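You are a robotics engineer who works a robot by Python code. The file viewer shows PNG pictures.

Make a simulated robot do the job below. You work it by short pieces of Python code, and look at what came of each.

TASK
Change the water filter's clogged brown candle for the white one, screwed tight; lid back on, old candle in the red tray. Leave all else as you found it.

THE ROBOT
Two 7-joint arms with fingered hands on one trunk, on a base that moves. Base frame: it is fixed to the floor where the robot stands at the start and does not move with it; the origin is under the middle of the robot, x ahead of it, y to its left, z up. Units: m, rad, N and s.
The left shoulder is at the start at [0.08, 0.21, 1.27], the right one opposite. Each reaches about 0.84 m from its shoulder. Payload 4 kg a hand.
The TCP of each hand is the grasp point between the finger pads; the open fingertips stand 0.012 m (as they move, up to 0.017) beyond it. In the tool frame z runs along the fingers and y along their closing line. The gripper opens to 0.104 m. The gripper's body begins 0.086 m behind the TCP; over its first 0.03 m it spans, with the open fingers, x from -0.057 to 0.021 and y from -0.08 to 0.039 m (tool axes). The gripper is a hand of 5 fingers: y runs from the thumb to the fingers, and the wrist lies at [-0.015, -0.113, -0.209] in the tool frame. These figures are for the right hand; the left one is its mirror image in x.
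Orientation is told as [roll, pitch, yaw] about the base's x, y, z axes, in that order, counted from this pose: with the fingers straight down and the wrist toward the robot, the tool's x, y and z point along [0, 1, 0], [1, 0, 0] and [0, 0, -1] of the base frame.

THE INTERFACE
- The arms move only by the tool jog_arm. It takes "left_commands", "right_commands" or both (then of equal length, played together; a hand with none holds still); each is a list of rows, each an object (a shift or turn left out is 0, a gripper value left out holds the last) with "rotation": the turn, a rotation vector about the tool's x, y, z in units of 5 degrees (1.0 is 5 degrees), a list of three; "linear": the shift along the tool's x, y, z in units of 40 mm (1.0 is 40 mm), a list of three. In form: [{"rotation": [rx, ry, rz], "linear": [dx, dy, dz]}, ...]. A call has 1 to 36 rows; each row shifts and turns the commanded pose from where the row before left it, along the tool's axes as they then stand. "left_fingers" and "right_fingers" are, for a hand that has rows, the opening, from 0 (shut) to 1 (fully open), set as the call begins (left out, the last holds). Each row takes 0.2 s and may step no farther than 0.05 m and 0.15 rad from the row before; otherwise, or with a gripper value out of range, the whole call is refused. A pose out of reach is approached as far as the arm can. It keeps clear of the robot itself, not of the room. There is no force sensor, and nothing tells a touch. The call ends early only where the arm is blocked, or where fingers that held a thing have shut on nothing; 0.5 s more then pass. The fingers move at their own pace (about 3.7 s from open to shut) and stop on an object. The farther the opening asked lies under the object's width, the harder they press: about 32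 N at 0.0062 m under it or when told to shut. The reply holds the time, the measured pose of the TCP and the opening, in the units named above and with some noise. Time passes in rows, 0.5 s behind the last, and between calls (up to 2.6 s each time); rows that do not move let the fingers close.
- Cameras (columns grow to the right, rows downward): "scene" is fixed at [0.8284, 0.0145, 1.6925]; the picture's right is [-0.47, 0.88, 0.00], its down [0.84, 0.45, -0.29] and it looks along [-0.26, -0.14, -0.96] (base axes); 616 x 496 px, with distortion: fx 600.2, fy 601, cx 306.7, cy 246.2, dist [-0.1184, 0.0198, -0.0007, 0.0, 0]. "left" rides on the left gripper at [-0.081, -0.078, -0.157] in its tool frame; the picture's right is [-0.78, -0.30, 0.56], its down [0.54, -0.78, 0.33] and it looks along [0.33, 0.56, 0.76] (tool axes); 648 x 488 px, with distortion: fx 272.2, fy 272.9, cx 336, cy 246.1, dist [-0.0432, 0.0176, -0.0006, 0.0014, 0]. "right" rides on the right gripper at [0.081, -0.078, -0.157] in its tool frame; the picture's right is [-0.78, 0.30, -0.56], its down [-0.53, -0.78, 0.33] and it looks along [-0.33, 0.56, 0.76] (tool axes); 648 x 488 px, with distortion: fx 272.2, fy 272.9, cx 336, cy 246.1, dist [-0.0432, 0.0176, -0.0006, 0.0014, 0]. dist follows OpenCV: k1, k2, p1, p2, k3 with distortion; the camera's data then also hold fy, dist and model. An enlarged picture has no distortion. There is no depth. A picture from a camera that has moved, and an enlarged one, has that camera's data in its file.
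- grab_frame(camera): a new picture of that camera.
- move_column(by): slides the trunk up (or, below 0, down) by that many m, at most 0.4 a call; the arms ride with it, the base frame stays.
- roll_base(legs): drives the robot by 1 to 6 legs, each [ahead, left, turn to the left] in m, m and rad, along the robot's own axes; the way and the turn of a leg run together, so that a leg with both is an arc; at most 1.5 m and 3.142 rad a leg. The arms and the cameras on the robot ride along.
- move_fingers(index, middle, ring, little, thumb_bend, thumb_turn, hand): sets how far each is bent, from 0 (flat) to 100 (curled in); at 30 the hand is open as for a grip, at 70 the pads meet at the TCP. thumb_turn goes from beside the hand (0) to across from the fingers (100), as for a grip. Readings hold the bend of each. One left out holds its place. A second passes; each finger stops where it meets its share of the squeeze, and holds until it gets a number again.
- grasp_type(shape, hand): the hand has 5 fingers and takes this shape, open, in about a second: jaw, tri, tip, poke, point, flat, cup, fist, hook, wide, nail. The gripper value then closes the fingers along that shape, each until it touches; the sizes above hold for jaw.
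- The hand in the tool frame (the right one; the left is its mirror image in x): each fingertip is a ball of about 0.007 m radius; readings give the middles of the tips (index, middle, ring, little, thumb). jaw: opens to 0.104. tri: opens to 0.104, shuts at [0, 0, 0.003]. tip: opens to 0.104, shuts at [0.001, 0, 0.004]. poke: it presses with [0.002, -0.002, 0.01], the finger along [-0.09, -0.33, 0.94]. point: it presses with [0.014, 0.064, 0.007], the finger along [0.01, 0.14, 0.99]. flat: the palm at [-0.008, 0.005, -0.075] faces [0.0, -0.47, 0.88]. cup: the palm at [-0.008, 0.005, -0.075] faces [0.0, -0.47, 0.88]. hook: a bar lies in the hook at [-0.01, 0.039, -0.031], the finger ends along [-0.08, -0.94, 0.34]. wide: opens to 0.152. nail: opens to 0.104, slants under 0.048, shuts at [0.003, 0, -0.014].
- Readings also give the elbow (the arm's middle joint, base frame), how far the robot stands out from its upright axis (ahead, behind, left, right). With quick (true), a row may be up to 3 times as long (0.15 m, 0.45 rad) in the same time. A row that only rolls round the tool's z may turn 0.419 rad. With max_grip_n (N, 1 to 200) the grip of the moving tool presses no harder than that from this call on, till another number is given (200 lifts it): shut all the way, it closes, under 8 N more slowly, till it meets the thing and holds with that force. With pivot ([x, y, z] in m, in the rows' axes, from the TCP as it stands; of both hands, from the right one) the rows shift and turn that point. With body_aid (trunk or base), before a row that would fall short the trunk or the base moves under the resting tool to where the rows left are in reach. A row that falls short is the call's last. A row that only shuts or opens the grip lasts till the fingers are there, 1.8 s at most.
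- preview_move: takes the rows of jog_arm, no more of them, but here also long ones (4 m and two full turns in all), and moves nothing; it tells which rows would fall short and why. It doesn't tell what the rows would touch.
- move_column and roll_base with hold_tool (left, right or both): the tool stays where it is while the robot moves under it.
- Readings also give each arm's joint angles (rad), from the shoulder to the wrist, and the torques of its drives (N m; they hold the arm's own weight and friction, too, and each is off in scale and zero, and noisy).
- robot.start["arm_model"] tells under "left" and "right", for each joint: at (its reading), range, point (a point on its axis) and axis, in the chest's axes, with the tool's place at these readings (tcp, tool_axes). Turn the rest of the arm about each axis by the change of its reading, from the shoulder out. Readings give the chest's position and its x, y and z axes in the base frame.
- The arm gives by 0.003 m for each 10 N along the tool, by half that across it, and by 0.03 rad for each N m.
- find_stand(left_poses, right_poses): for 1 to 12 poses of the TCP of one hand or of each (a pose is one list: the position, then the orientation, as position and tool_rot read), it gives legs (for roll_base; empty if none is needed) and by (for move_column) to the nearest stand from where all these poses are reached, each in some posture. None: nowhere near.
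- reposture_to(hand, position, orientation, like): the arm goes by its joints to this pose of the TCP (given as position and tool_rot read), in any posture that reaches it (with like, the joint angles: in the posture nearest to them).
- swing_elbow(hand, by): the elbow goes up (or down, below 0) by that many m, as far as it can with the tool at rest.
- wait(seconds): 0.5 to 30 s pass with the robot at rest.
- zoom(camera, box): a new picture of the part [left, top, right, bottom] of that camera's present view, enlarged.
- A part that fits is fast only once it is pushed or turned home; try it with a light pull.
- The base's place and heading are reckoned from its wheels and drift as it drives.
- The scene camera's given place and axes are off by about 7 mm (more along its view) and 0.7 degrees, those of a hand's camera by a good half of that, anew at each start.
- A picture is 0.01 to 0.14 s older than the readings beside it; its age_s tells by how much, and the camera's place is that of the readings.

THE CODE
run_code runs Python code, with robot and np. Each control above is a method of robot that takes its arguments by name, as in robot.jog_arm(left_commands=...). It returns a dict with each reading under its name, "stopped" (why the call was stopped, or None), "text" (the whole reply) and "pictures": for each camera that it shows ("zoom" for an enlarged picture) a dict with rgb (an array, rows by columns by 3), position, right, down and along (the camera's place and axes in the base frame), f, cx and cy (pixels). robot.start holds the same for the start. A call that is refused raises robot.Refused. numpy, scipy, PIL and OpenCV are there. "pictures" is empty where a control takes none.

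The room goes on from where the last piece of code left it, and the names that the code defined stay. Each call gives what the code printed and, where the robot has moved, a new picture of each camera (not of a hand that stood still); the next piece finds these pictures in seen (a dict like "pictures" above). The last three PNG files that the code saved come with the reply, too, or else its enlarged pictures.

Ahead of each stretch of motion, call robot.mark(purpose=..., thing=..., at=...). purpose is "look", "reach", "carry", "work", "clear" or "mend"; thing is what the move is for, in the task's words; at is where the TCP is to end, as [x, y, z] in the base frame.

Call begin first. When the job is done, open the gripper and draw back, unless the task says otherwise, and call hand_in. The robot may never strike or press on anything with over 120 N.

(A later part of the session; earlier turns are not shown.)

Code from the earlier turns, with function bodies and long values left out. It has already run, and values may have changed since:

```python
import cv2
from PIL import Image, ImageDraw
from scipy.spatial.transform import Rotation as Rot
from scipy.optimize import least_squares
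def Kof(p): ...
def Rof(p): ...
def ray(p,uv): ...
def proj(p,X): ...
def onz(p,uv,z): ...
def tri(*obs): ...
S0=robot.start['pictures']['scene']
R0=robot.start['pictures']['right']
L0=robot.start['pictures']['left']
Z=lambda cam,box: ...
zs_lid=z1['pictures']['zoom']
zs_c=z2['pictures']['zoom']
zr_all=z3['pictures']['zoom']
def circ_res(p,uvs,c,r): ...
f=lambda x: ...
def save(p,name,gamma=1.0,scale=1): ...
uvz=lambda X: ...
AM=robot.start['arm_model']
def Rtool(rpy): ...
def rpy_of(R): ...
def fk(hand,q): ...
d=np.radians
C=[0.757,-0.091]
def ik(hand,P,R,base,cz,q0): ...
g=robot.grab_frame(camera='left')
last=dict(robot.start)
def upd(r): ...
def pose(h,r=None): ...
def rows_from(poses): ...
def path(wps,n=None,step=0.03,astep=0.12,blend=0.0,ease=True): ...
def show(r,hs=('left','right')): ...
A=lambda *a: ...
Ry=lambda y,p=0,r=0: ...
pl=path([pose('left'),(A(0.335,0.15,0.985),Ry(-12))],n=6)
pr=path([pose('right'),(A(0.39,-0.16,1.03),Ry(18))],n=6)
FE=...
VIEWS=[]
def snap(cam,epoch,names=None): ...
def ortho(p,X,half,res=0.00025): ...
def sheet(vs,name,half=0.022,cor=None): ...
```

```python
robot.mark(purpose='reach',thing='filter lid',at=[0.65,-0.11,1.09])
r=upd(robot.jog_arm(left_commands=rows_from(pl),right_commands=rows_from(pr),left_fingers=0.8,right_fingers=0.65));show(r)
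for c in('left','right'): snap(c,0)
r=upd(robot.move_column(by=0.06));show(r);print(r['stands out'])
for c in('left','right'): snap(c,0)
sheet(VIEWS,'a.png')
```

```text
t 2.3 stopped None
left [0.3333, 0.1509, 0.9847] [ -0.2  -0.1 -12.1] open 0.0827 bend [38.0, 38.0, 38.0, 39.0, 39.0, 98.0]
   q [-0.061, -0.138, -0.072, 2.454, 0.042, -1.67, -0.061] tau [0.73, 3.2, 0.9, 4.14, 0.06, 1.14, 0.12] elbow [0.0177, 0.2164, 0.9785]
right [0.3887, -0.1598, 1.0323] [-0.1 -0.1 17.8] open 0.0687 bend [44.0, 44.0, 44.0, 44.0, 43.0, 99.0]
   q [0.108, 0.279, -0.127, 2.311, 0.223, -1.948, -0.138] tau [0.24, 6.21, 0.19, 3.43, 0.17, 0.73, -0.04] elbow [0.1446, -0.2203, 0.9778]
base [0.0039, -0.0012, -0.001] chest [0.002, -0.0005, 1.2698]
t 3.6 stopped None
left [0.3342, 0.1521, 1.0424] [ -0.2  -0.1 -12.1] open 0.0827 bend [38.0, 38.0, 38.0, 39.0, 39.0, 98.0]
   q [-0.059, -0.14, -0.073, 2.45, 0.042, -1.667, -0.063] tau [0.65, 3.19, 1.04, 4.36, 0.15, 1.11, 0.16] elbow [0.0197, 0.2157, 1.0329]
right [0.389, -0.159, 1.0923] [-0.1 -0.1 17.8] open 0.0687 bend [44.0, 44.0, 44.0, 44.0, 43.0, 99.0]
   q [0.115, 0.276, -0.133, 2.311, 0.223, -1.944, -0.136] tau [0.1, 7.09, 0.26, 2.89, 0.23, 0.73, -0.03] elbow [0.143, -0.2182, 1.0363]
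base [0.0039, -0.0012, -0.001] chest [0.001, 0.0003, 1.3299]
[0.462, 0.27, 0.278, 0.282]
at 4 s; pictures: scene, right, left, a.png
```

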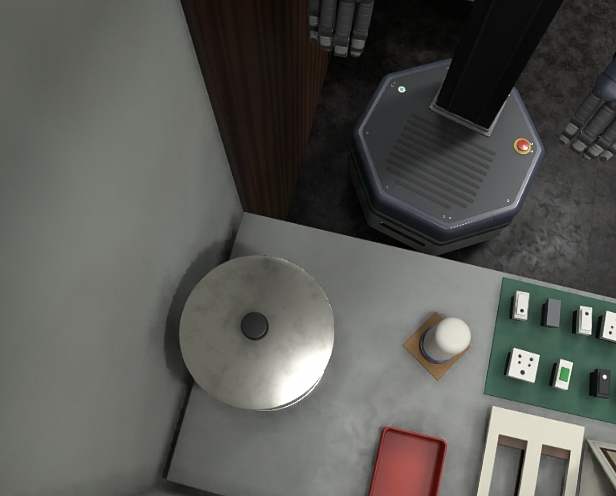

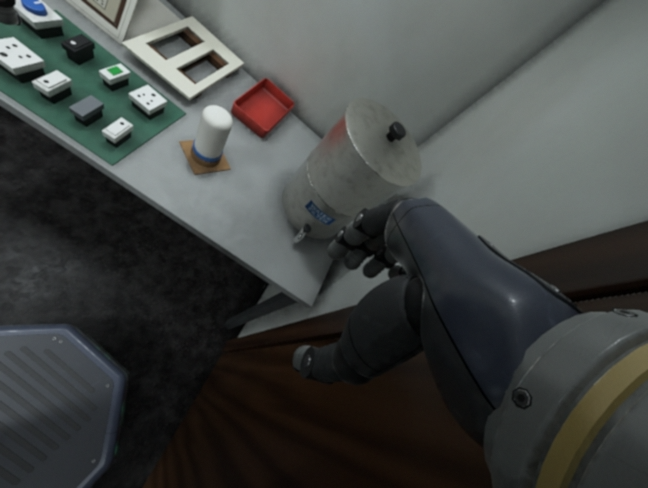

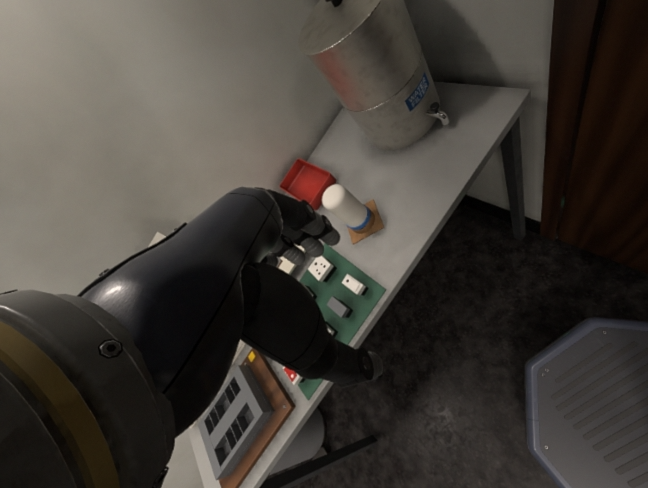

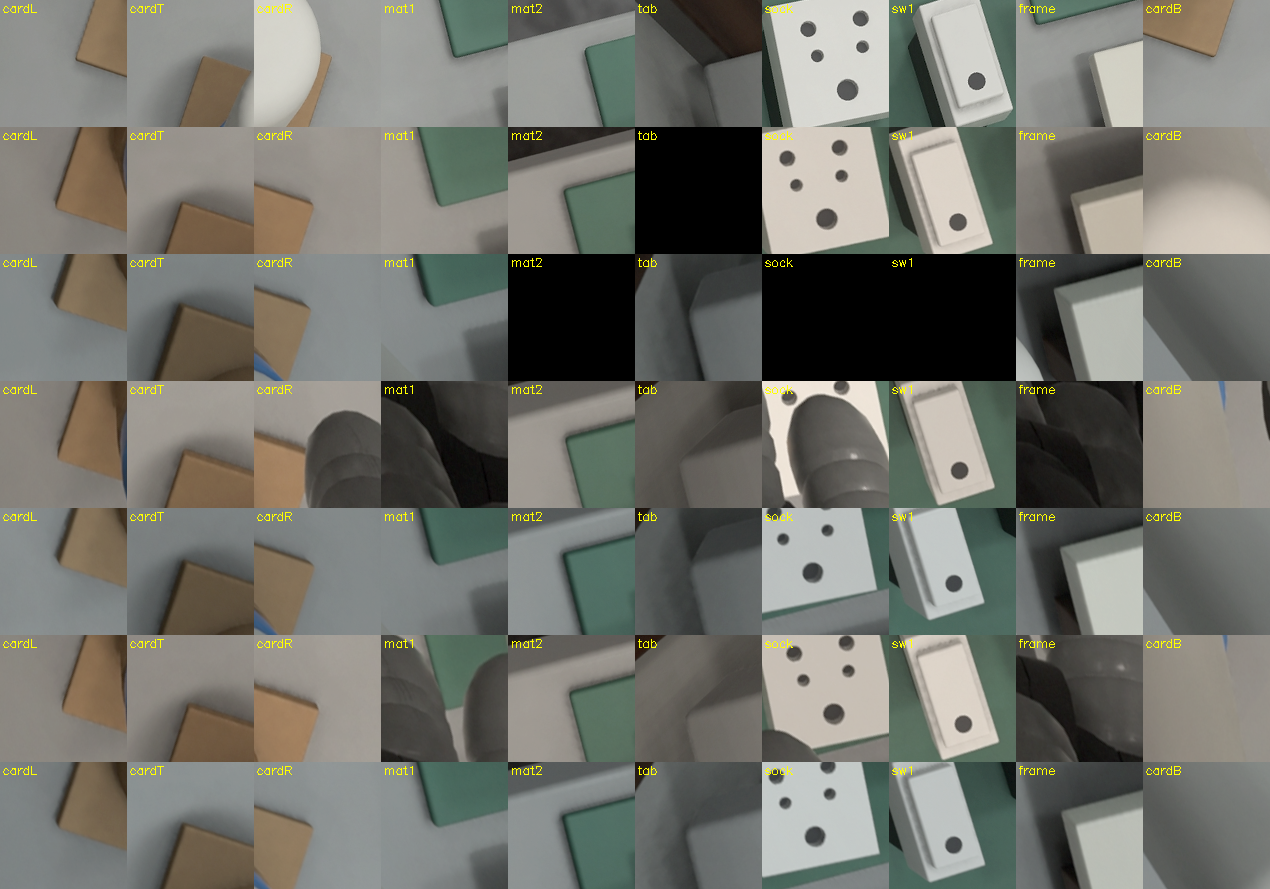

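```python
robot.mark(purpose='reach',thing='filter lid',at=[0.642,-0.10,1.092])
r=upd(robot.roll_base(legs=[[0.29,0.219,float(d(-18))]]));show(r)
for c in('left','right'): snap(c,1)
sheet([VIEWS[0]]+VIEWS[-2:],'a.png')
```

```text
t 6.1 stopped None
left [0.6863, 0.2113, 1.0454] [ -0.1  -0.2 -29.9] open 0.0827 bend [38.0, 38.0, 38.0, 39.0, 39.0, 98.0]
   q [-0.061, -0.143, -0.075, 2.456, 0.038, -1.665, -0.063] tau [1.12, 3.07, 1.13, 3.98, 0.08, 1.16, 0.1] elbow [0.4055, 0.372, 1.0344]
right [0.6439, -0.0998, 1.0925] [ 0.1 -0.2 -0.1] open 0.0687 bend [44.0, 44.0, 44.0, 44.0, 43.0, 99.0]
   q [0.115, 0.276, -0.133, 2.314, 0.223, -1.948, -0.136] tau [-0.05, 7.2, 0.1, 3.05, 0.23, 0.9, -0.1] elbow [0.3922, -0.0819, 1.0405]
base [0.3245, 0.1698, -0.314] chest [0.3239, 0.1705, 1.3299]
at 6 s; pictures: scene, right, left, a.png
```

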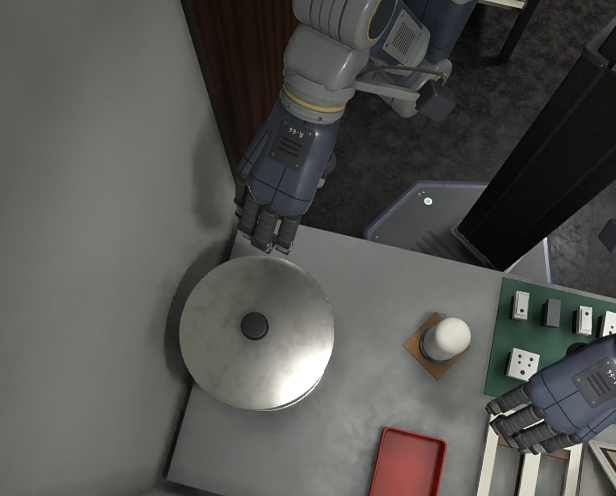

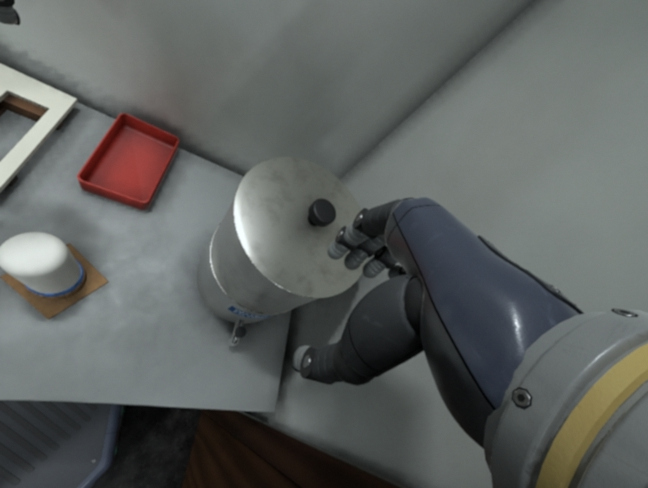

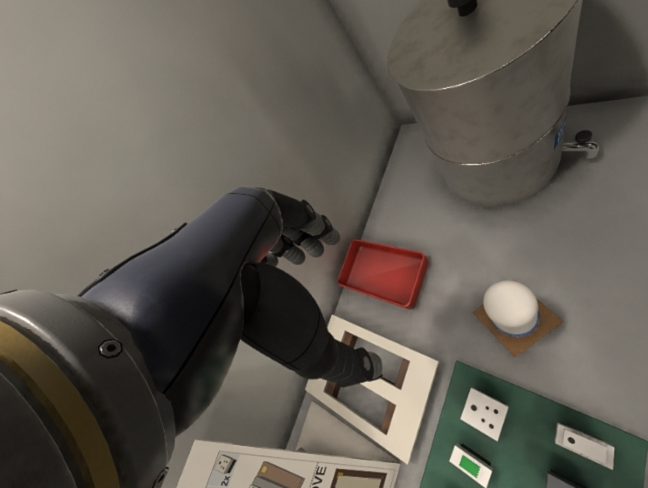

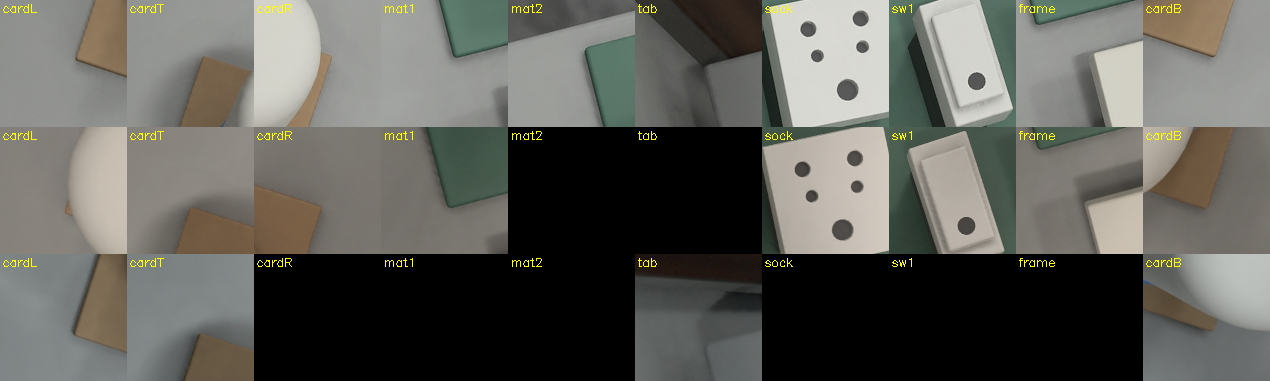

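```python
def setobs(v,row,dct,fe=None):
    fe=fe or FE;names=list(fe)
    for n,(c,rw) in dct.items():
        j=names.index(n);X=fe[n]+A((rw-127*row-63)*0.00035,(c-127*j-63)*0.00035,0)
        v['obs'][n]=proj(v['z'][n],X)[0]
D=[dict(cardL=(76,60),cardT=(204,56),cardR=(332,55),mat1=(455,57),mat2=(585,49),tab=(705,65),sock=(847.5,89.5),sw1=(976.5,81),frame=(1094,55),cardB=(1215,57)),
dict(cardL=(57,207),cardT=(182,204),cardR=(313,206),mat1=(441,207),mat2=(565,190),sock=(827,219),sw1=(958,222),frame=(1078,201)),
dict(cardL=(56,308),cardT=(182,309),cardR=(310,311),mat1=(434,306),tab=(690,317),frame=(1068,305)),
dict(cardL=(59,458),cardT=(185,454),mat2=(567,438),tab=(681,464),sw1=(959.5,470.5)),
dict(cardL=(59,565),cardT=(185,564),cardR=(314,567),mat1=(438,565),mat2=(565,556),tab=(692,571),sock=(813,572),sw1=(954,583.5),frame=(1072,562)),
dict(cardL=(64,712),cardT=(190,708),cardR=(318,710),mat2=(571,691),tab=(688,719),sock=(834,713.5),sw1=(963.5,724)),
dict(cardL=(58,826),cardT=(184,826),cardR=(313,828),mat1=(438,827),mat2=(565,818),tab=(688,832),sock=(815,836),sw1=(954,845),frame=(1072,822))]
for i,dd in enumerate(D): setobs(VIEWS[i],i,dd)
setobs(VIEWS[7],1,dict(cardL=(65,213),cardT=(190,208),cardR=(321,207),mat1=(448,208),sock=(842.5,230),sw1=(966.5,226),frame=(1087,203),cardB=(1208,208)))
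setobs(VIEWS[8],2,dict(cardL=(75,335),cardT=(199,334),tab=(705,345),cardB=(1213,331)))
CAL={c:np.zeros(6) for c in('scene','left','right')}
def fix(p,cam,extra=None):
    c=CAL[cam]+(0 if extra is None else extra);R=Rof(p);q=dict(p)
    q['position']=np.array(p['position'])+R@c[:3];R2=R@Rot.from_rotvec(c[3:]).as_matrix()
    q['right'],q['down'],q['along']=R2.T;return q
KNOWN=[] # (cam,pic,uv,X,sigma)
def bundle(verbose=True):
    names=sorted({n for v in VIEWS for n in v['obs']});cams=['scene','left','right']
    ob=[]
    for i,v in enumerate(VIEWS):
        for n,uv in v['obs'].items():
            p=v['z'][n];o,w=ray(p,uv);R=Rof(p);ob.append((i,cams.index(v['cam']),names.index(n),o,R,R.T@w,v['epoch']==0 and v['cam']!='scene',n))
    kn=[(cams.index(c),ray(p,uv)[0],Rof(p),Rof(p).T@ray(p,uv)[1],X,s) for c,p,uv,X,s in KNOWN]
    nv=len(VIEWS)
    I=np.array([o[0] for o in ob]);Ci=np.array([o[1] for o in ob]);J=np.array([o[2] for o in ob]);Oo=np.array([o[3] for o in ob]);RR=np.array([o[4] for o in ob]);Ww=np.array([o[5] for o in ob]);E=np.array([o[6] for o in ob])
    sg=np.array([0.0012 if o[7] in('tab','knob') else 0.0005 for o in ob])
    def un(x): return x[:18].reshape(3,6),x[18:21],x[21:21+6*nv].reshape(nv,6),x[21+6*nv:].reshape(-1,3)
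    def f(x):
        c,e,n,P=un(x);cc=c[Ci]+n[I]
        o=Oo+np.einsum('nij,nj->ni',RR,cc[:,:3]);w=np.einsum('nij,nj->ni',RR,Rot.from_rotvec(cc[:,3:]).apply(Ww))
        Re=Rot.from_euler('z',e[2]);o[E]=Re.apply(o[E])+[e[0],e[1],0];w[E]=Re.apply(w[E])
        res=[(np.cross(P[J]-o,w)/sg[:,None]).ravel()]
        for ci,o,R,w,X,s in kn: res.append(np.cross(X-o-R@c[ci,:3],R@Rot.from_rotvec(c[ci,3:]).apply(w))/s)
        res+=[c[0]/[.004,.004,.007,.007,.007,.007],(c[1:]/[.0025,.0025,.004,.004,.004,.004]).ravel(),e/[.005,.005,.01],(n/[.0006,.0006,.0006,.002,.002,.002]).ravel(),(P-[FE[k] for k in names]).ravel()/1.0]
        return np.concatenate(res)
    x0=np.r_[np.zeros(21+6*nv),np.ravel([FE[k] for k in names])]
    s=least_squares(f,x0,x_scale=0.001,loss='soft_l1',f_scale=2.5)
    c,e,n,P=un(s.x);sd=un(np.sqrt(np.diag(np.linalg.inv(s.jac.T@s.jac))))
    for k,cn in enumerate(cams): CAL[cn]=c[k]
    for i,v in enumerate(VIEWS): v['noise']=n[i]
    if verbose:
        print(CAL,e);print('rms',np.sqrt(np.mean(s.fun[:3*len(ob)]**2)*1.5))
        for k,p,q in zip(names,P,sd[3]): print(k,p,q)
    return dict(zip(names,P))
P=bundle()
print([v['z']['cardT']['position'] for v in VIEWS[7:]],[v['full']['position'] for v in VIEWS[7:]])
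zr_k=Z('right',[268,175,376,259]);zl_k=Z('left',[410,0,518,84]);zs_h=Z('scene',[220,180,328,268])
```

```text
{'scene': array([-0.0019,  0.0015, -0.005 , -0.0057, -0.0038, -0.0029]), 'left': array([0.    , 0.003 , 0.0027, 0.0008, 0.0013, 0.0036]), 'right': array([ 0.0017, -0.0001, -0.0011,  0.0019,  0.0003,  0.0007])} [0.0041 0.0013 0.0042]
rms 0.43518281220533006
cardB [0.6745 0.1652 0.7198] [0.0023 0.0022 0.0043]
cardL [0.6499 0.0896 0.7205] [0.0023 0.0022 0.0041]
cardR [0.5988 0.1891 0.7212] [0.0023 0.0022 0.0041]
cardT [0.5745 0.1138 0.7206] [0.0023 0.0022 0.004 ]
frame [0.6737 0.2549 0.745 ] [0.0023 0.0023 0.0041]
mat1 [0.6584 0.2413 0.7204] [0.0023 0.0023 0.0042]
mat2 [0.466  0.1912 0.7195] [0.0024 0.0023 0.0041]
sock [0.6056 0.2748 0.7533] [0.0023 0.0023 0.004 ]
sw1 [0.5162 0.2339 0.7571] [0.0023 0.0022 0.0039]
tab [ 0.5725 -0.254   0.7183] [0.0026 0.0032 0.0043]
[array([0.5782, 0.181 , 1.2019]), array([ 0.566, -0.018,  1.248])] [array([0.5782, 0.181 , 1.2019]), array([ 0.566, -0.018,  1.248])]
at 6 s; pictures: 108_zoom.png, 109_zoom.png, 110_zoom.png
```

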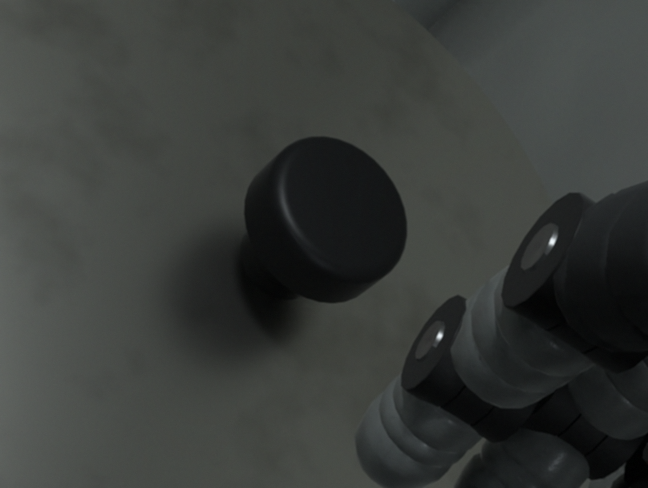

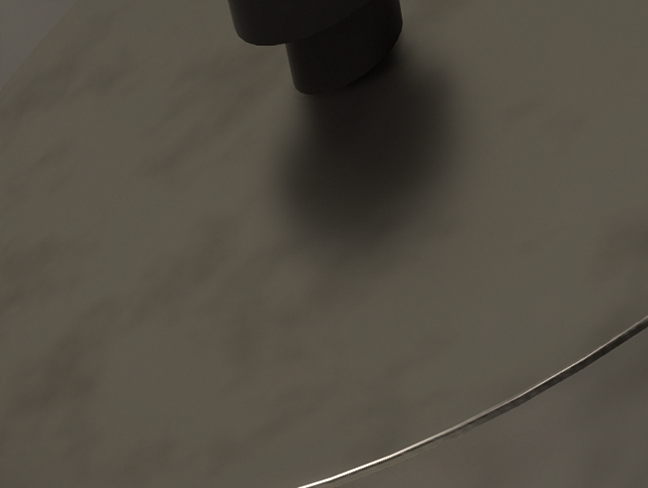

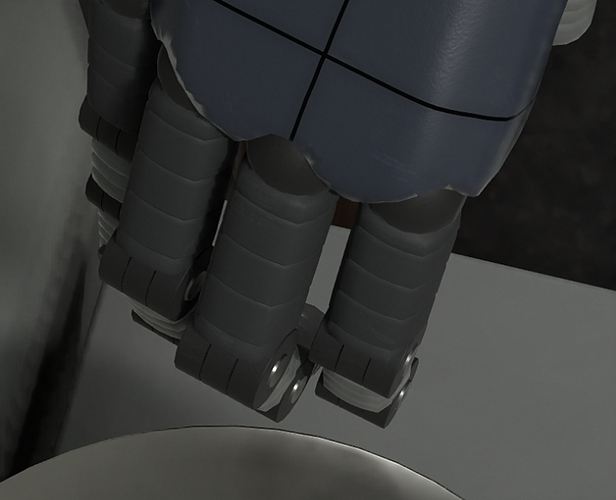

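```python
for k in P: FE[k]=P[k]
FE['knob']=A(0.762,-0.088,1.017)
VIEWS[0]['z']['knob']=zs_lid;VIEWS[0]['obs']['knob']=(295.5,235)
VIEWS[8]['z']['knob']=zr_k;VIEWS[8]['obs']['knob']=(342,207)
VIEWS[2]['z']['knob']=zr_all;VIEWS[2]['obs']['knob']=(540,20)
P=bundle()
def tips(h,r=None):
    r=r or last;p,R=pose(h,r);return p+np.array(r[h+'_fingertips'])@R.T
def ball_outline(p,X,rad):
    w=X-p['position'];D=np.linalg.norm(w);w/=D;a=np.cross(w,[0.3,0.5,0.1]);a/=np.linalg.norm(a);b=np.cross(w,a)
    t=np.linspace(0,2*np.pi,40);return proj(p,X+rad*(np.outer(np.cos(t),a)+np.outer(np.sin(t),b)))
def circle(c,rad,ax=(0,0,1),n=72):
    w=np.array(ax,float);w/=np.linalg.norm(w);a=np.cross(w,[0.3,0.9,0.1]);a/=np.linalg.norm(a);b=np.cross(w,a)
    t=np.linspace(0,2*np.pi,n);return np.array(c)+rad*(np.outer(np.cos(t),a)+np.outer(np.sin(t),b))
def over(p,curves,gamma=0.6,col=(255,0,0)):
    im=(255*(p['rgb']/255.)**gamma).astype(np.uint8).copy()
    for c in curves:
        for u in c:
            if np.all(np.abs(u)<5000): cv2.circle(im,(int(round(u[0])),int(round(u[1]))),1,col,-1)
    return im
ims=[];ZT={}
for h in('right','left'):
    T=tips(h)
    for k in (0,4):
        u,w=proj(seen[h],T[k])[0];z=Z(h,[int(u-54),int(w-42),int(u+54),int(w+42)]);ZT[h,k]=z;q=fix(z,h)
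        ims.append(over(q,[ball_outline(q,t,0.007) for t in T]));print(h,k,proj(q,T[k]))
Image.fromarray(np.vstack([np.hstack(ims[:2]),np.hstack(ims[2:])])).save('a.png')
zs_l=Z('scene',[470,370,578,458]);q=fix(zs_l,'scene');q2=fix(zs_h,'scene')
Image.fromarray(np.hstack([over(q,[ball_outline(q,t,0.007) for t in tips('left')]),over(q2,[ball_outline(q2,t,0.007) for t in tips('right')])])).save('b.png')
print(last['left_fingertips'],last['right_fingertips'])
```

```text
{'scene': array([-0.0008,  0.0027, -0.0052, -0.0048, -0.005 , -0.003 ]), 'left': array([0.    , 0.0027, 0.0027, 0.0009, 0.001 , 0.0039]), 'right': array([ 0.0021,  0.0003, -0.0009,  0.0024, -0.    ,  0.0014])} [0.0039 0.0012 0.0041]
rms 0.4342257373787832
cardB [0.6747 0.165  0.72  ] [0.0023 0.0022 0.0043]
cardL [0.6502 0.0893 0.7206] [0.0022 0.0022 0.004 ]
cardR [0.5991 0.1889 0.7214] [0.0022 0.0022 0.0041]
cardT [0.5747 0.1136 0.7206] [0.0022 0.0022 0.004 ]
frame [0.674  0.2546 0.7454] [0.0023 0.0023 0.004 ]
knob [ 0.7661 -0.0906  1.022 ] [0.0025 0.0023 0.003 ]
mat1 [0.6587 0.241  0.7207] [0.0023 0.0023 0.0041]
mat2 [0.4663 0.191  0.7196] [0.0023 0.0023 0.0041]
sock [0.6059 0.2745 0.7536] [0.0022 0.0023 0.004 ]
sw1 [0.5165 0.2337 0.7573] [0.0022 0.0022 0.0039]
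tab [ 0.5727 -0.2544  0.7181] [0.0026 0.0032 0.0043]
right 0 [[310.4514 247.8559]]
right 4 [[308.9667 240.0859]]
left 0 [[325.2451 228.0303]]
left 4 [[331.912  231.3685]]
[[-0.0057, 0.0488, 0.0037], [0.0115, 0.0477, 0.0041], [0.0265, 0.0495, 0.0004], [0.0432, 0.0501, -0.0156], [0.0002, -0.0493, 0.0031]] [[0.0061, 0.0413, 0.0042], [-0.0112, 0.0405, 0.0045], [-0.0265, 0.042, 0.0001], [-0.0433, 0.043, -0.0137], [0.0002, -0.0422, 0.0034]]
at 6 s; pictures: a.png, b.png
```

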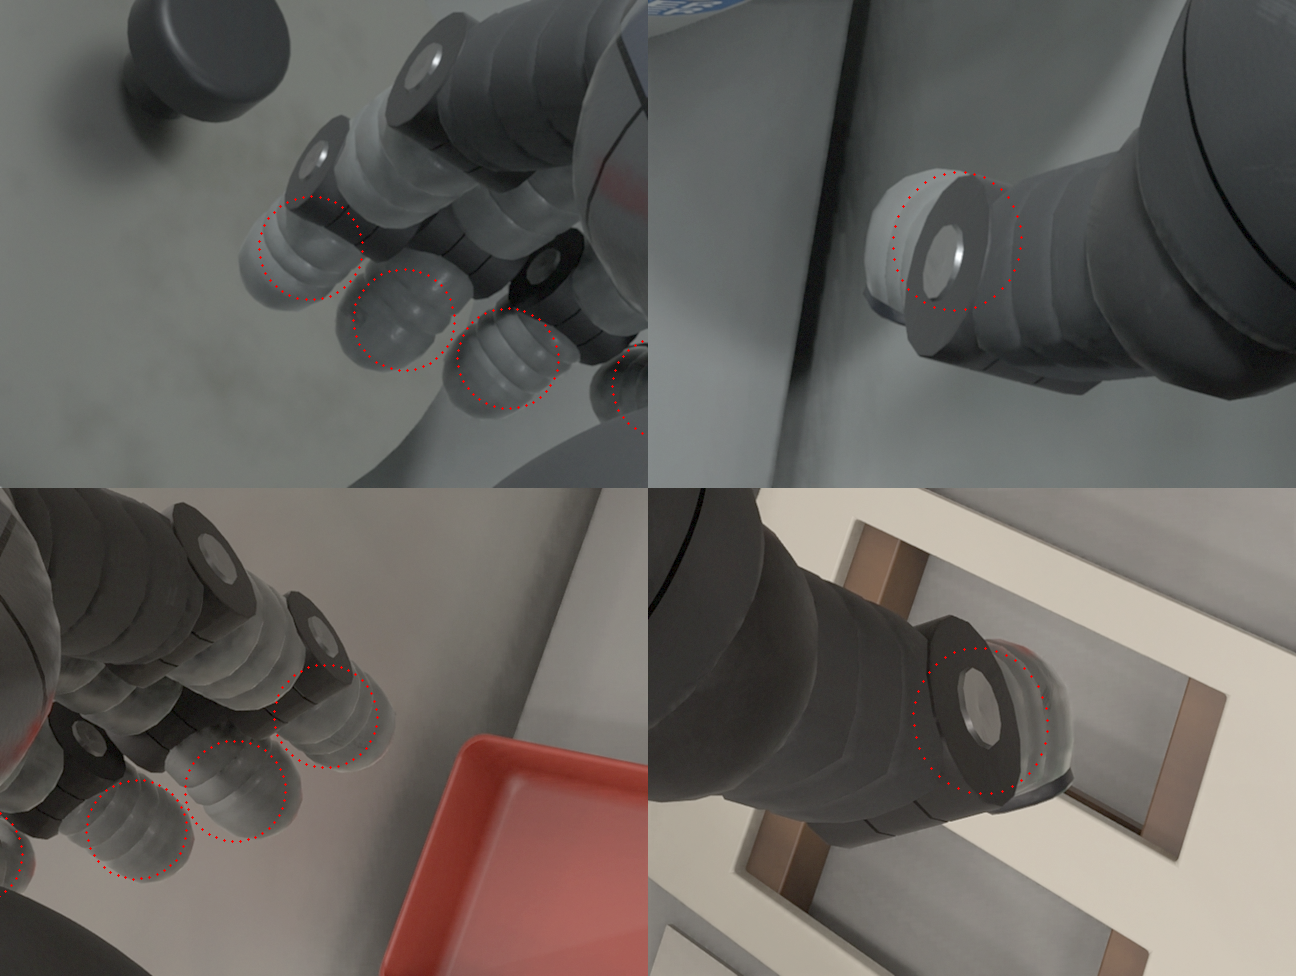

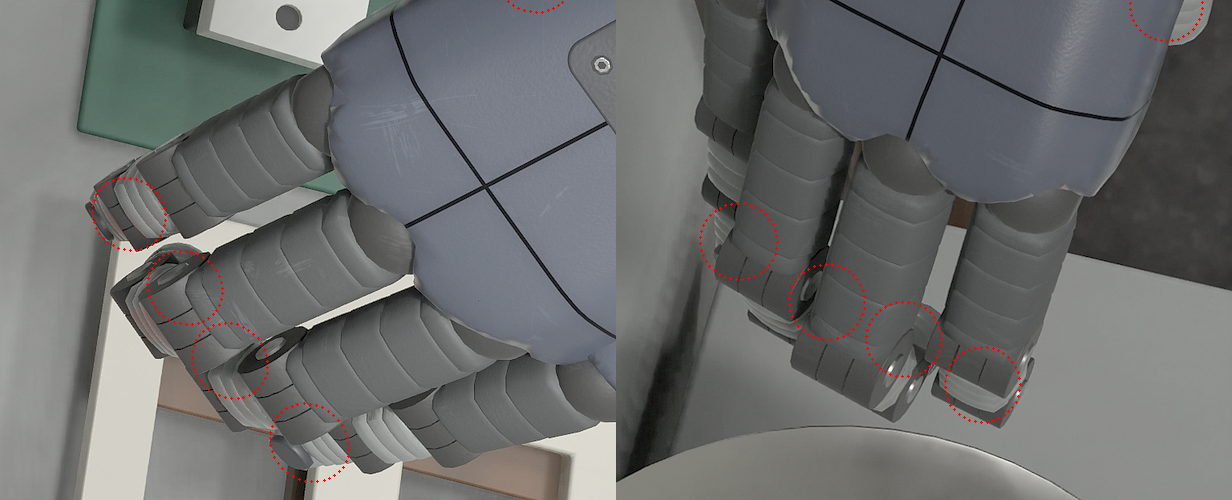

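```python
for k in P: FE[k]=P[k]
zr_f1=Z('right',[180,140,400,350]);zl_f1=Z('left',[370,0,620,215])
K0=FE['knob'].copy()
def model(q,c,zr=0.988):
    cs=[circle([c[0],c[1],1.021],0.016),circle([c[0],c[1],1.009],0.016),circle([c[0],c[1],0.993],0.009),circle([c[0],c[1],zr],0.092,n=150),circle([c[0],c[1],0.7195],0.09,n=150),circle([c[0],c[1],0.838],0.091,n=150)]
    return [proj(q,x) for x in cs]
ims=[over(q,model(q,K0)) for q in (fix(zr_f1,'right'),fix(zl_f1,'left'),fix(zr_k,'right'),fix(zl_k,'left'))]
Image.fromarray(np.vstack([np.hstack(ims[:2]),np.hstack(ims[2:])])).save('a.png')
def go(h,wps,fingers=None,n=None,start=None,preview=False,**kw):
    pk={k:kw.pop(k) for k in('step','astep','blend','ease') if k in kw}
    ps=path([start or pose(h)]+wps,n=n,**pk);rows=rows_from(ps)
    a={h+'_commands':rows}
    if preview: print(len(rows),robot.preview_move(**a)['text']);return
    if fingers is not None: a[h+'_fingers']=fingers
    r=upd(robot.jog_arm(**a,**kw));show(r,(h,));CMD[h]=wps[-1];return r
CMD={}
tg=A(K0[0],K0[1]+0.002,1.052)
robot.mark(purpose='reach',thing='filter lid',at=[float(tg[0]),float(tg[1]),1.016])
r=go('right',[(tg+A(-0.01,0,0.02),Ry(0)),(tg,Ry(0))],fingers=0.56,blend=0.02)
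v=snap('right',1)
q=fix(v['z']['knob'],'right');Image.fromarray(over(q,model(q,K0))).save('b.png')
sheet([VIEWS[0],v],'c.png')
```

```text
t 7.6 stopped None
right [0.7678, -0.0877, 1.0502] [0.  0.1 0.1] open 0.0582 bend [48.0, 48.0, 47.0, 48.0, 47.0, 100.0]
   q [0.005, 0.435, -0.194, 1.855, 0.15, -1.634, -0.054] tau [0.35, 9.64, 0.4, 5.06, 0.04, 0.9, -0.11] elbow [0.4388, -0.0906, 1.0501]
base [0.3248, 0.1699, -0.314] chest [0.3264, 0.1715, 1.3302]
at 8 s; pictures: scene, right, a.png, b.png, c.png
```

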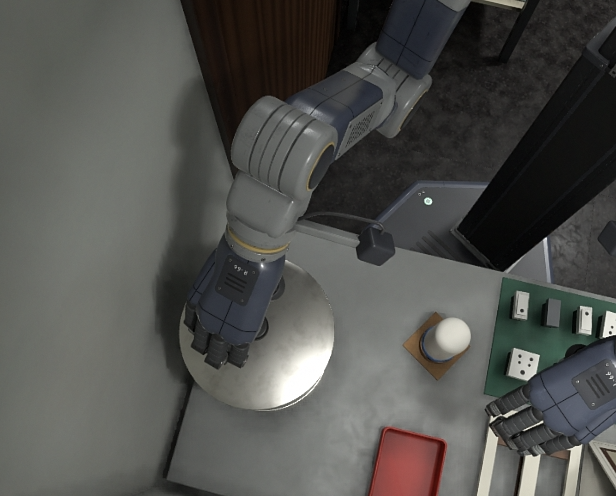

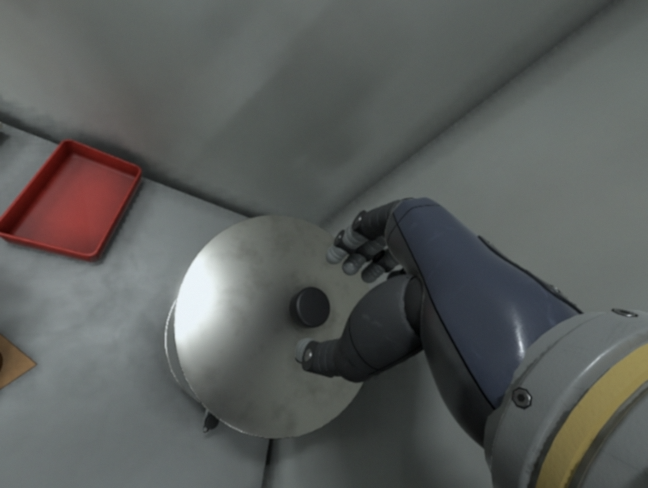

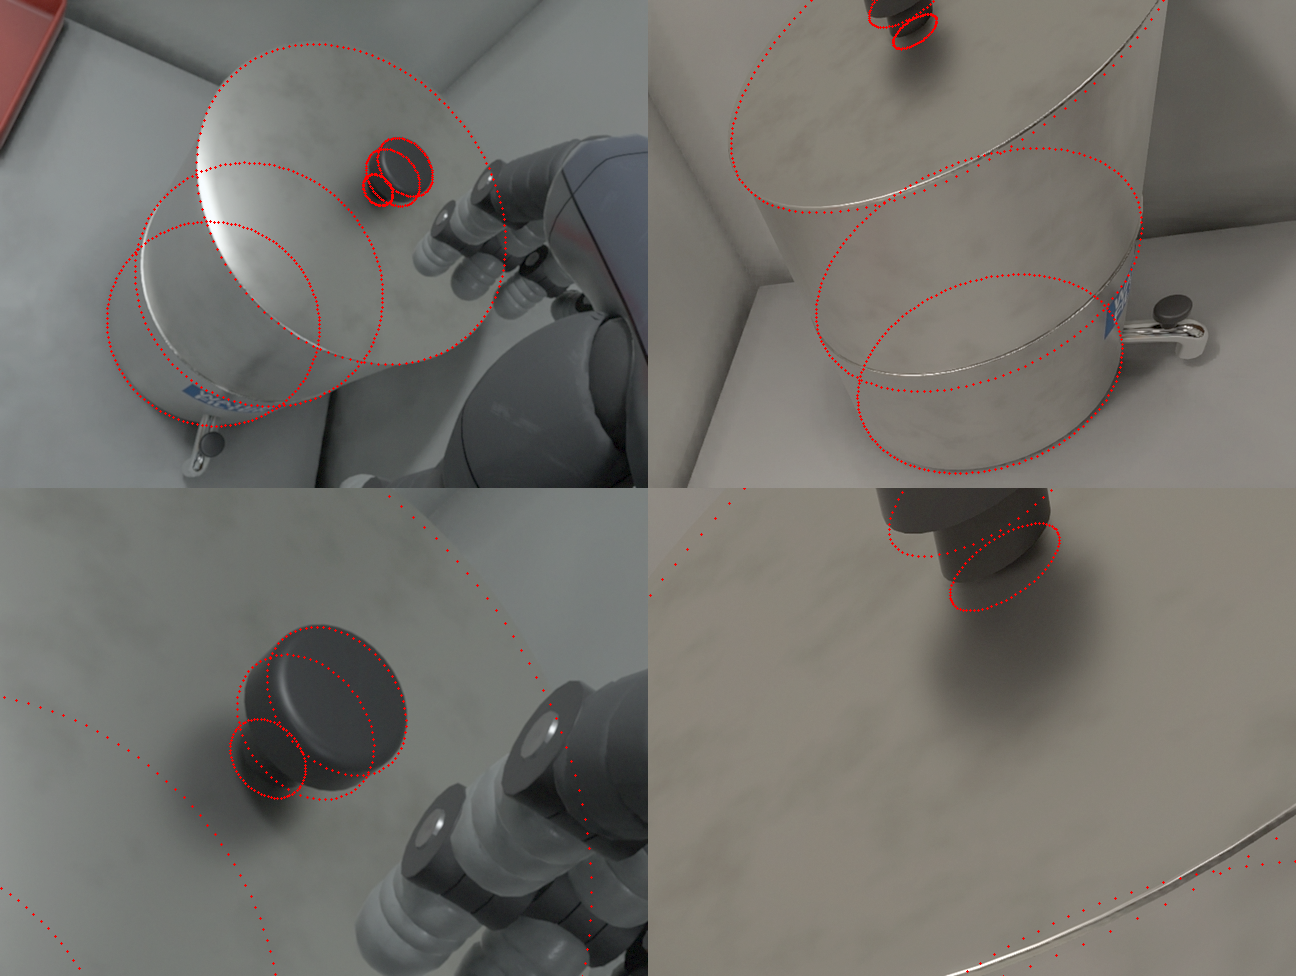

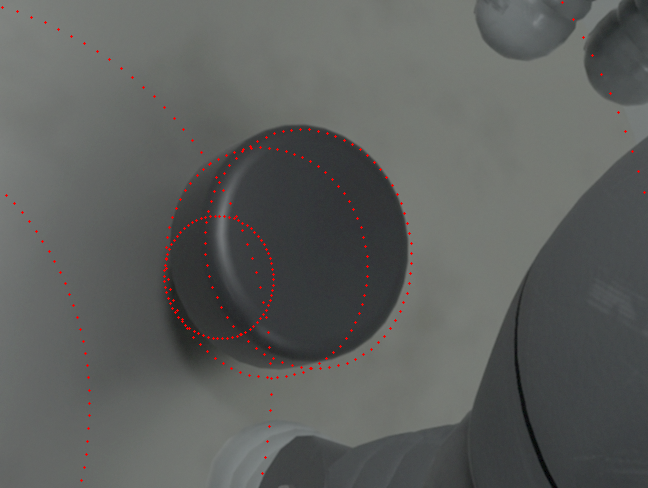

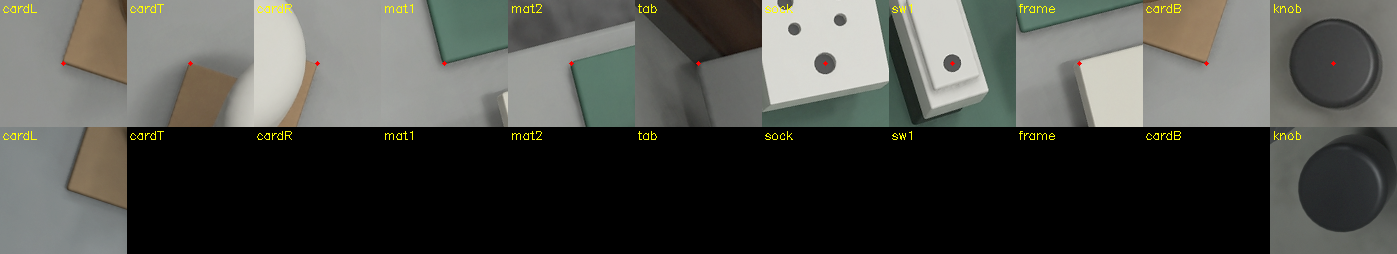

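```python
CT={}
for h,p0 in(('left',L0),('right',R0)):
    p,R=pose(h,robot.start);CT[h]=(R.T@(p0['position']-p),R.T@Rof(p0));print(CT[h])
def tcp_of(pic,h):
    R=Rof(pic)@CT[h][1].T;return pic['position']-R@CT[h][0],R
pc,Rc=tcp_of(v['full'],'right');print(pc,np.degrees(rpy_of(Rc)),tcp_of(seen['right'],'right')[0])
setobs(v,1,dict(cardL=(68,189)));v['obs']['knob']=(312,241)
kn=onz(fix(v['z']['knob'],'right'),(312,241),1.0225);print(kn)
zr_lid_ref=Z('right',[160,205,400,445])
GK=A(kn[0],kn[1]+0.002,1.017)
robot.mark(purpose='reach',thing='filter lid',at=GK.tolist())
r=go('right',[(GK,Ry(0))],start=(pc,Ry(0)),fingers=0.47,n=3)
zero=lambda n:[{'linear':[0,0,0]}]*n
r=upd(robot.jog_arm(right_commands=zero(1),right_fingers=0.2,max_grip_n=25));show(r,('right',));print(r['right_fingertips'])
zk=Z('right',[270,225,400,385])
```

```text
(array([-0.0828, -0.0772, -0.1576]), array([[-0.7754,  0.5365,  0.3331],
       [-0.2973, -0.7755,  0.557 ],
       [ 0.5571,  0.3329,  0.7608]]))
(array([ 0.0812, -0.078 , -0.1563]), array([[-0.7746, -0.5355, -0.3364],
       [ 0.2947, -0.7763,  0.5572],
       [-0.5595,  0.3325,  0.7592]]))
[ 0.768  -0.0872  1.0496] [0.241  0.178  0.0529] [ 0.768  -0.0872  1.0496]
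[ 0.766  -0.0897  1.0225]
t 8.6 stopped None
right [0.7663, -0.0879, 1.0175] [ 0.  -0.1  0.1] open 0.0487 bend [51.0, 51.0, 51.0, 51.0, 51.0, 100.0]
   q [0.01, 0.351, -0.197, 1.831, 0.136, -1.525, -0.077] tau [0.37, 9.07, 0.4, 5.54, 0.11, 0.81, -0.08] elbow [0.4163, -0.0793, 1.0414]
base [0.3247, 0.1699, -0.314] chest [0.3263, 0.1715, 1.3302]
t 9.9 stopped None
right [0.7661, -0.0879, 1.0176] [-0.1 -0.1  0. ] open 0.0231 bend [61.0, 60.0, 65.0, 66.0, 59.0, 100.0]
   q [0.01, 0.349, -0.197, 1.833, 0.136, -1.525, -0.077] tau [0.23, 9.79, 0.39, 5.44, 0.15, 0.79, -0.08] elbow [0.4152, -0.0831, 1.0428]
base [0.3247, 0.1699, -0.314] chest [0.3263, 0.1715, 1.3302]
[[0.0057, 0.0193, 0.0049], [-0.0113, 0.0201, 0.0038], [-0.0269, 0.0131, -0.0003], [-0.0427, 0.0152, -0.0129], [0.0005, -0.0192, 0.0012]]
at 10 s; pictures: scene, right, 123_zoom.png, 126_zoom.png
```

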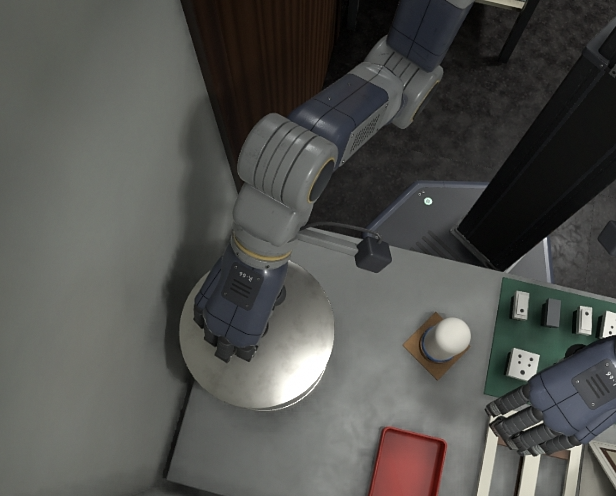

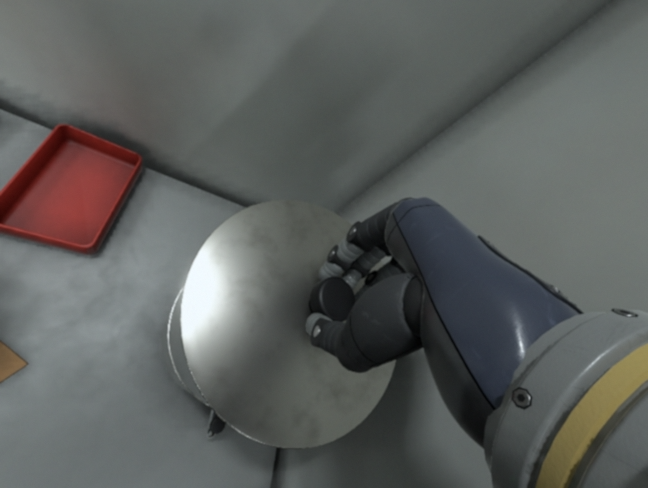

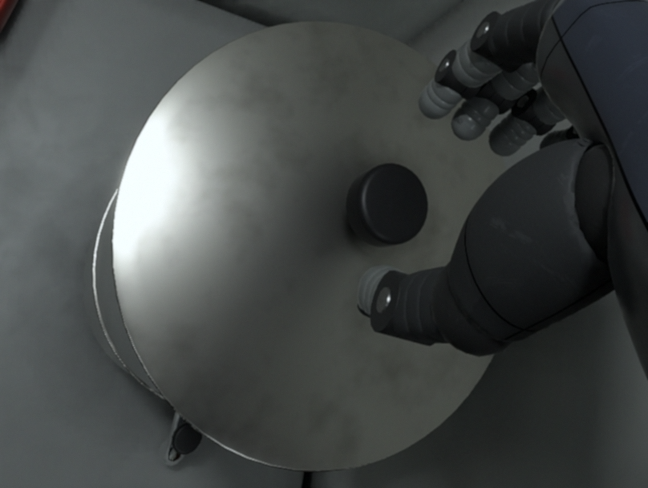

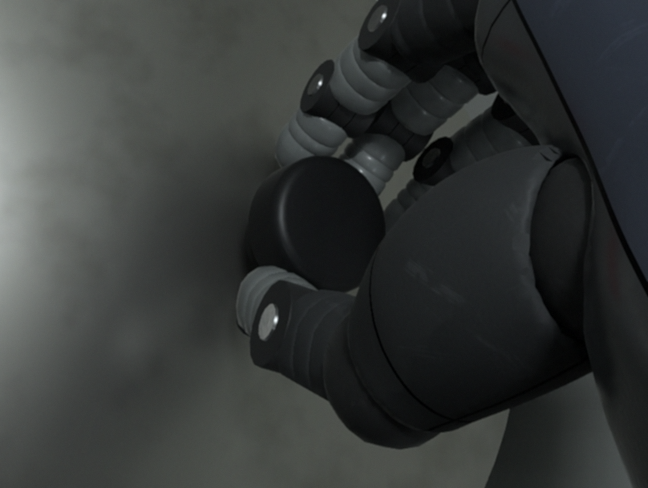

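```python
LIDREF=Z('right',[165,190,415,455]);LIDPOSE=pose('right');zl_ref=Z('left',[370,0,620,215]);zs_ref=Z('scene',[160,230,360,430])
robot.mark(purpose='carry',thing='filter lid',at=(GK+A(0,0,0.04)).tolist())
r=go('right',[(GK+A(0,0,0.04),Ry(0))],start=(GK,Ry(0)),n=6);print(r['right_fingertips'])
a=Z('right',[165,190,415,455]);b=Z('left',[370,0,620,215])
Image.fromarray(np.vstack([np.hstack([over(LIDREF,[]),over(a,[])]),np.hstack([over(zl_ref,[]),over(b,[])])])).save('a.png')
```

```text
t 11.6 stopped None
right [0.7649, -0.0875, 1.0573] [-0.1  0.   0. ] open 0.0208 bend [61.0, 60.0, 66.0, 67.0, 60.0, 100.0]
   q [0.002, 0.447, -0.19, 1.874, 0.152, -1.663, -0.049] tau [0.27, 10.9, 0.52, 4.95, 0.12, 1.02, -0.05] elbow [0.4412, -0.0894, 1.0519]
base [0.3247, 0.1699, -0.314] chest [0.3266, 0.1714, 1.3302]
[[0.0057, 0.0178, 0.004], [-0.0118, 0.0192, 0.0039], [-0.0263, 0.0114, -0.0003], [-0.042, 0.0141, -0.0138], [-0.0006, -0.0211, 0.0029]]
at 12 s; pictures: scene, right, a.png
```

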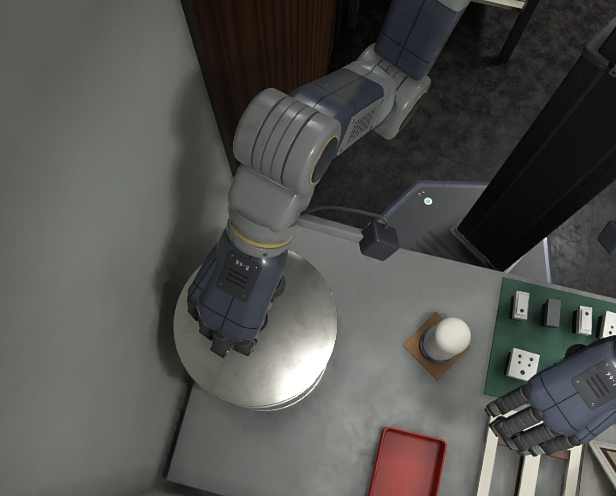

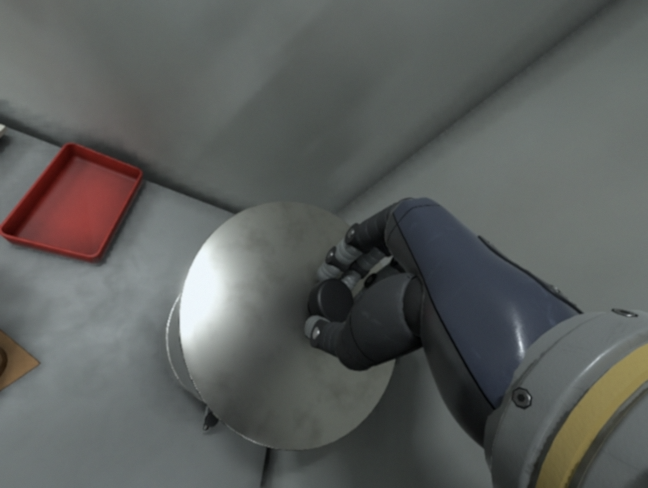

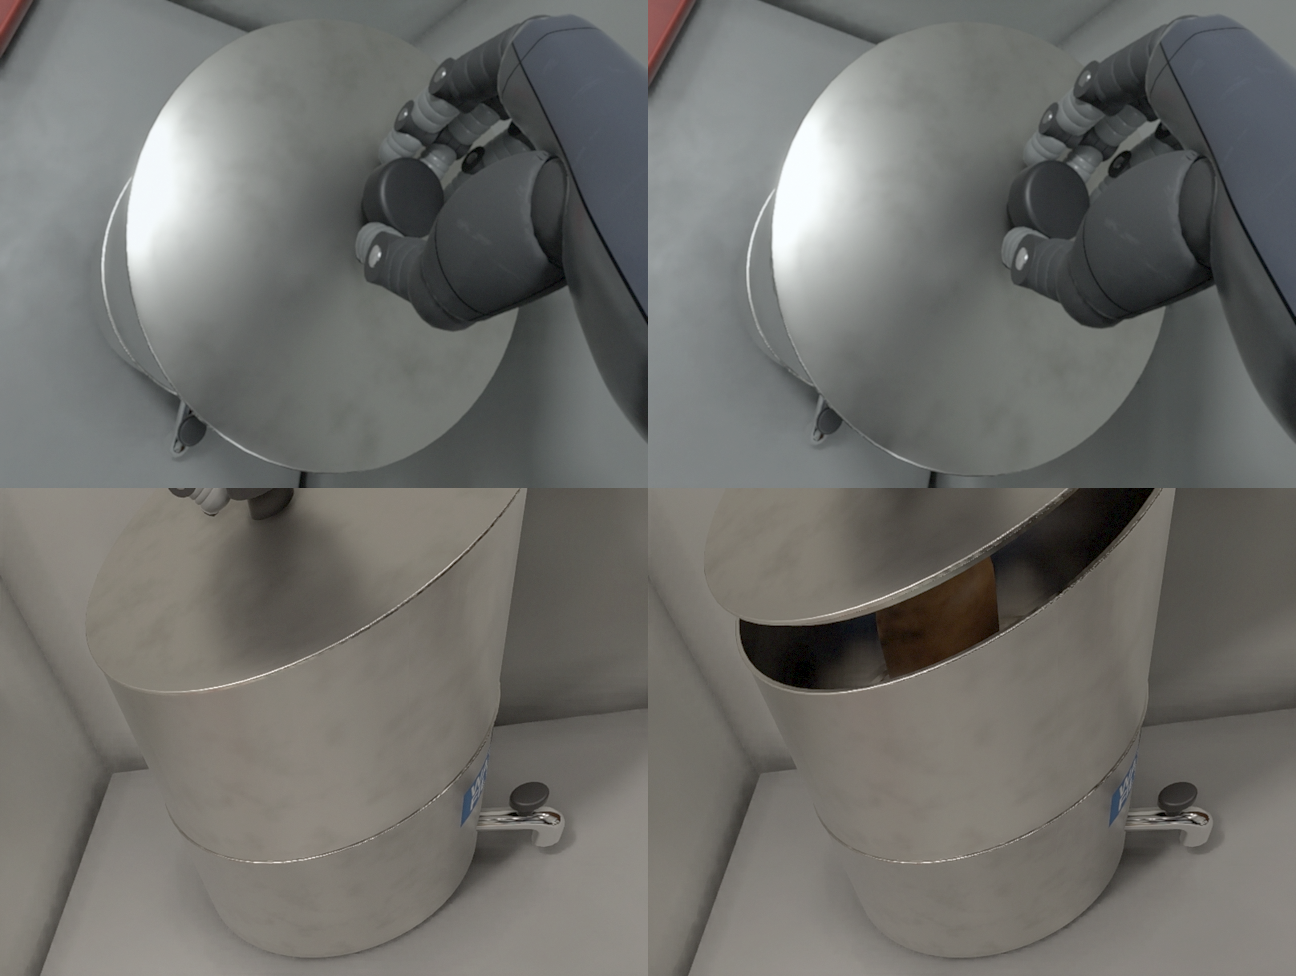

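```python
HOLD=A(0.52,-0.12,1.025)
w=[(A(0.58,-0.115,1.055),Ry(0)),(HOLD,Ry(0))]
pv=robot.preview_move(right_commands=rows_from(path([CMD['right']]+w,blend=0.03,step=0.025)))['text'];print(pv)
if pv.startswith('every'):
    robot.mark(purpose='carry',thing='filter lid',at=HOLD.tolist())
    r=go('right',w,start=CMD['right'],blend=0.03,step=0.025,fingers=0.13);print(r['right_fingertips'])
    zs_o=Z('scene',[170,240,350,420]);zl_o=Z('left',[380,0,600,130]);zr_o=Z('right',[240,70,440,240])
```

```text
right hand would fall short: row 11, 12 (row 11: the arm would meet the robot's body; short by 0.007 m and 0.0 rad; the last pose is in reach with the trunk moved by 0.05 m; with body_aid the robot looks for a place from which the rows are in reach)
right fingertips at the last pose, as now bent (base frame): [[0.538, -0.115, 1.023], [0.539, -0.132, 1.023], [0.532, -0.148, 1.027], [0.534, -0.163, 1.04], [0.499, -0.121, 1.024]]
at 12 s; pictures: scene
```

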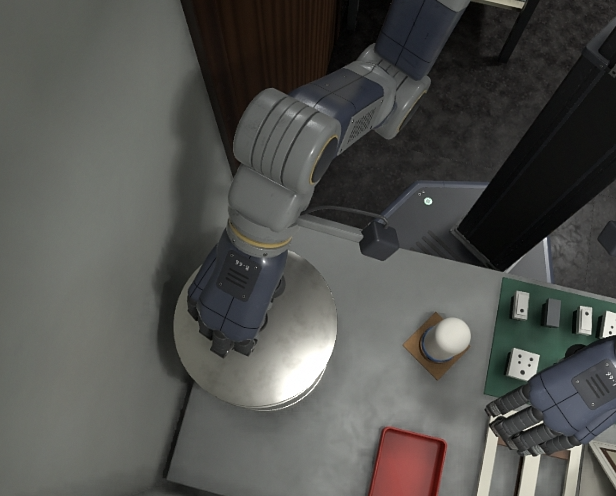

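```python
for H,y in [((0.52,-0.12,0.99),0),((0.535,-0.12,1.01),0),((0.52,-0.12,1.01),-15),((0.52,-0.13,0.98),-15),((0.53,-0.12,1.0),10)]:
    w=[(A(0.565,-0.115,1.055),Ry(y*0.8)),(A(*H),Ry(y))]
    print(H,y,robot.preview_move(right_commands=rows_from(path([CMD['right']]+w,blend=0.03,step=0.025)))['text'].split('\n')[0])
```

```text
(0.52, -0.12, 0.99) 0 every row is in reach
(0.535, -0.12, 1.01) 0 every row is in reach
(0.52, -0.12, 1.01) -15 right hand would fall short: row 9, 10, 11, 12 (row 9: the arm would meet the robot's body; short by 0.004 m and 0.0 rad; the last pose is in reach with the trunk moved by 0.05 m; with body_aid the robot looks for a place from which the rows are in reach)
(0.52, -0.13, 0.98) -15 right hand would fall short: row 10 (row 10: the arm would meet the robot's body; short by 0.018 m and 0.017 rad; another posture of the arm reaches the last pose; with body_aid the robot looks for a place from which the rows are in reach)
(0.53, -0.12, 1.0) 10 every row is in reach
at 12 s; pictures: scene
```

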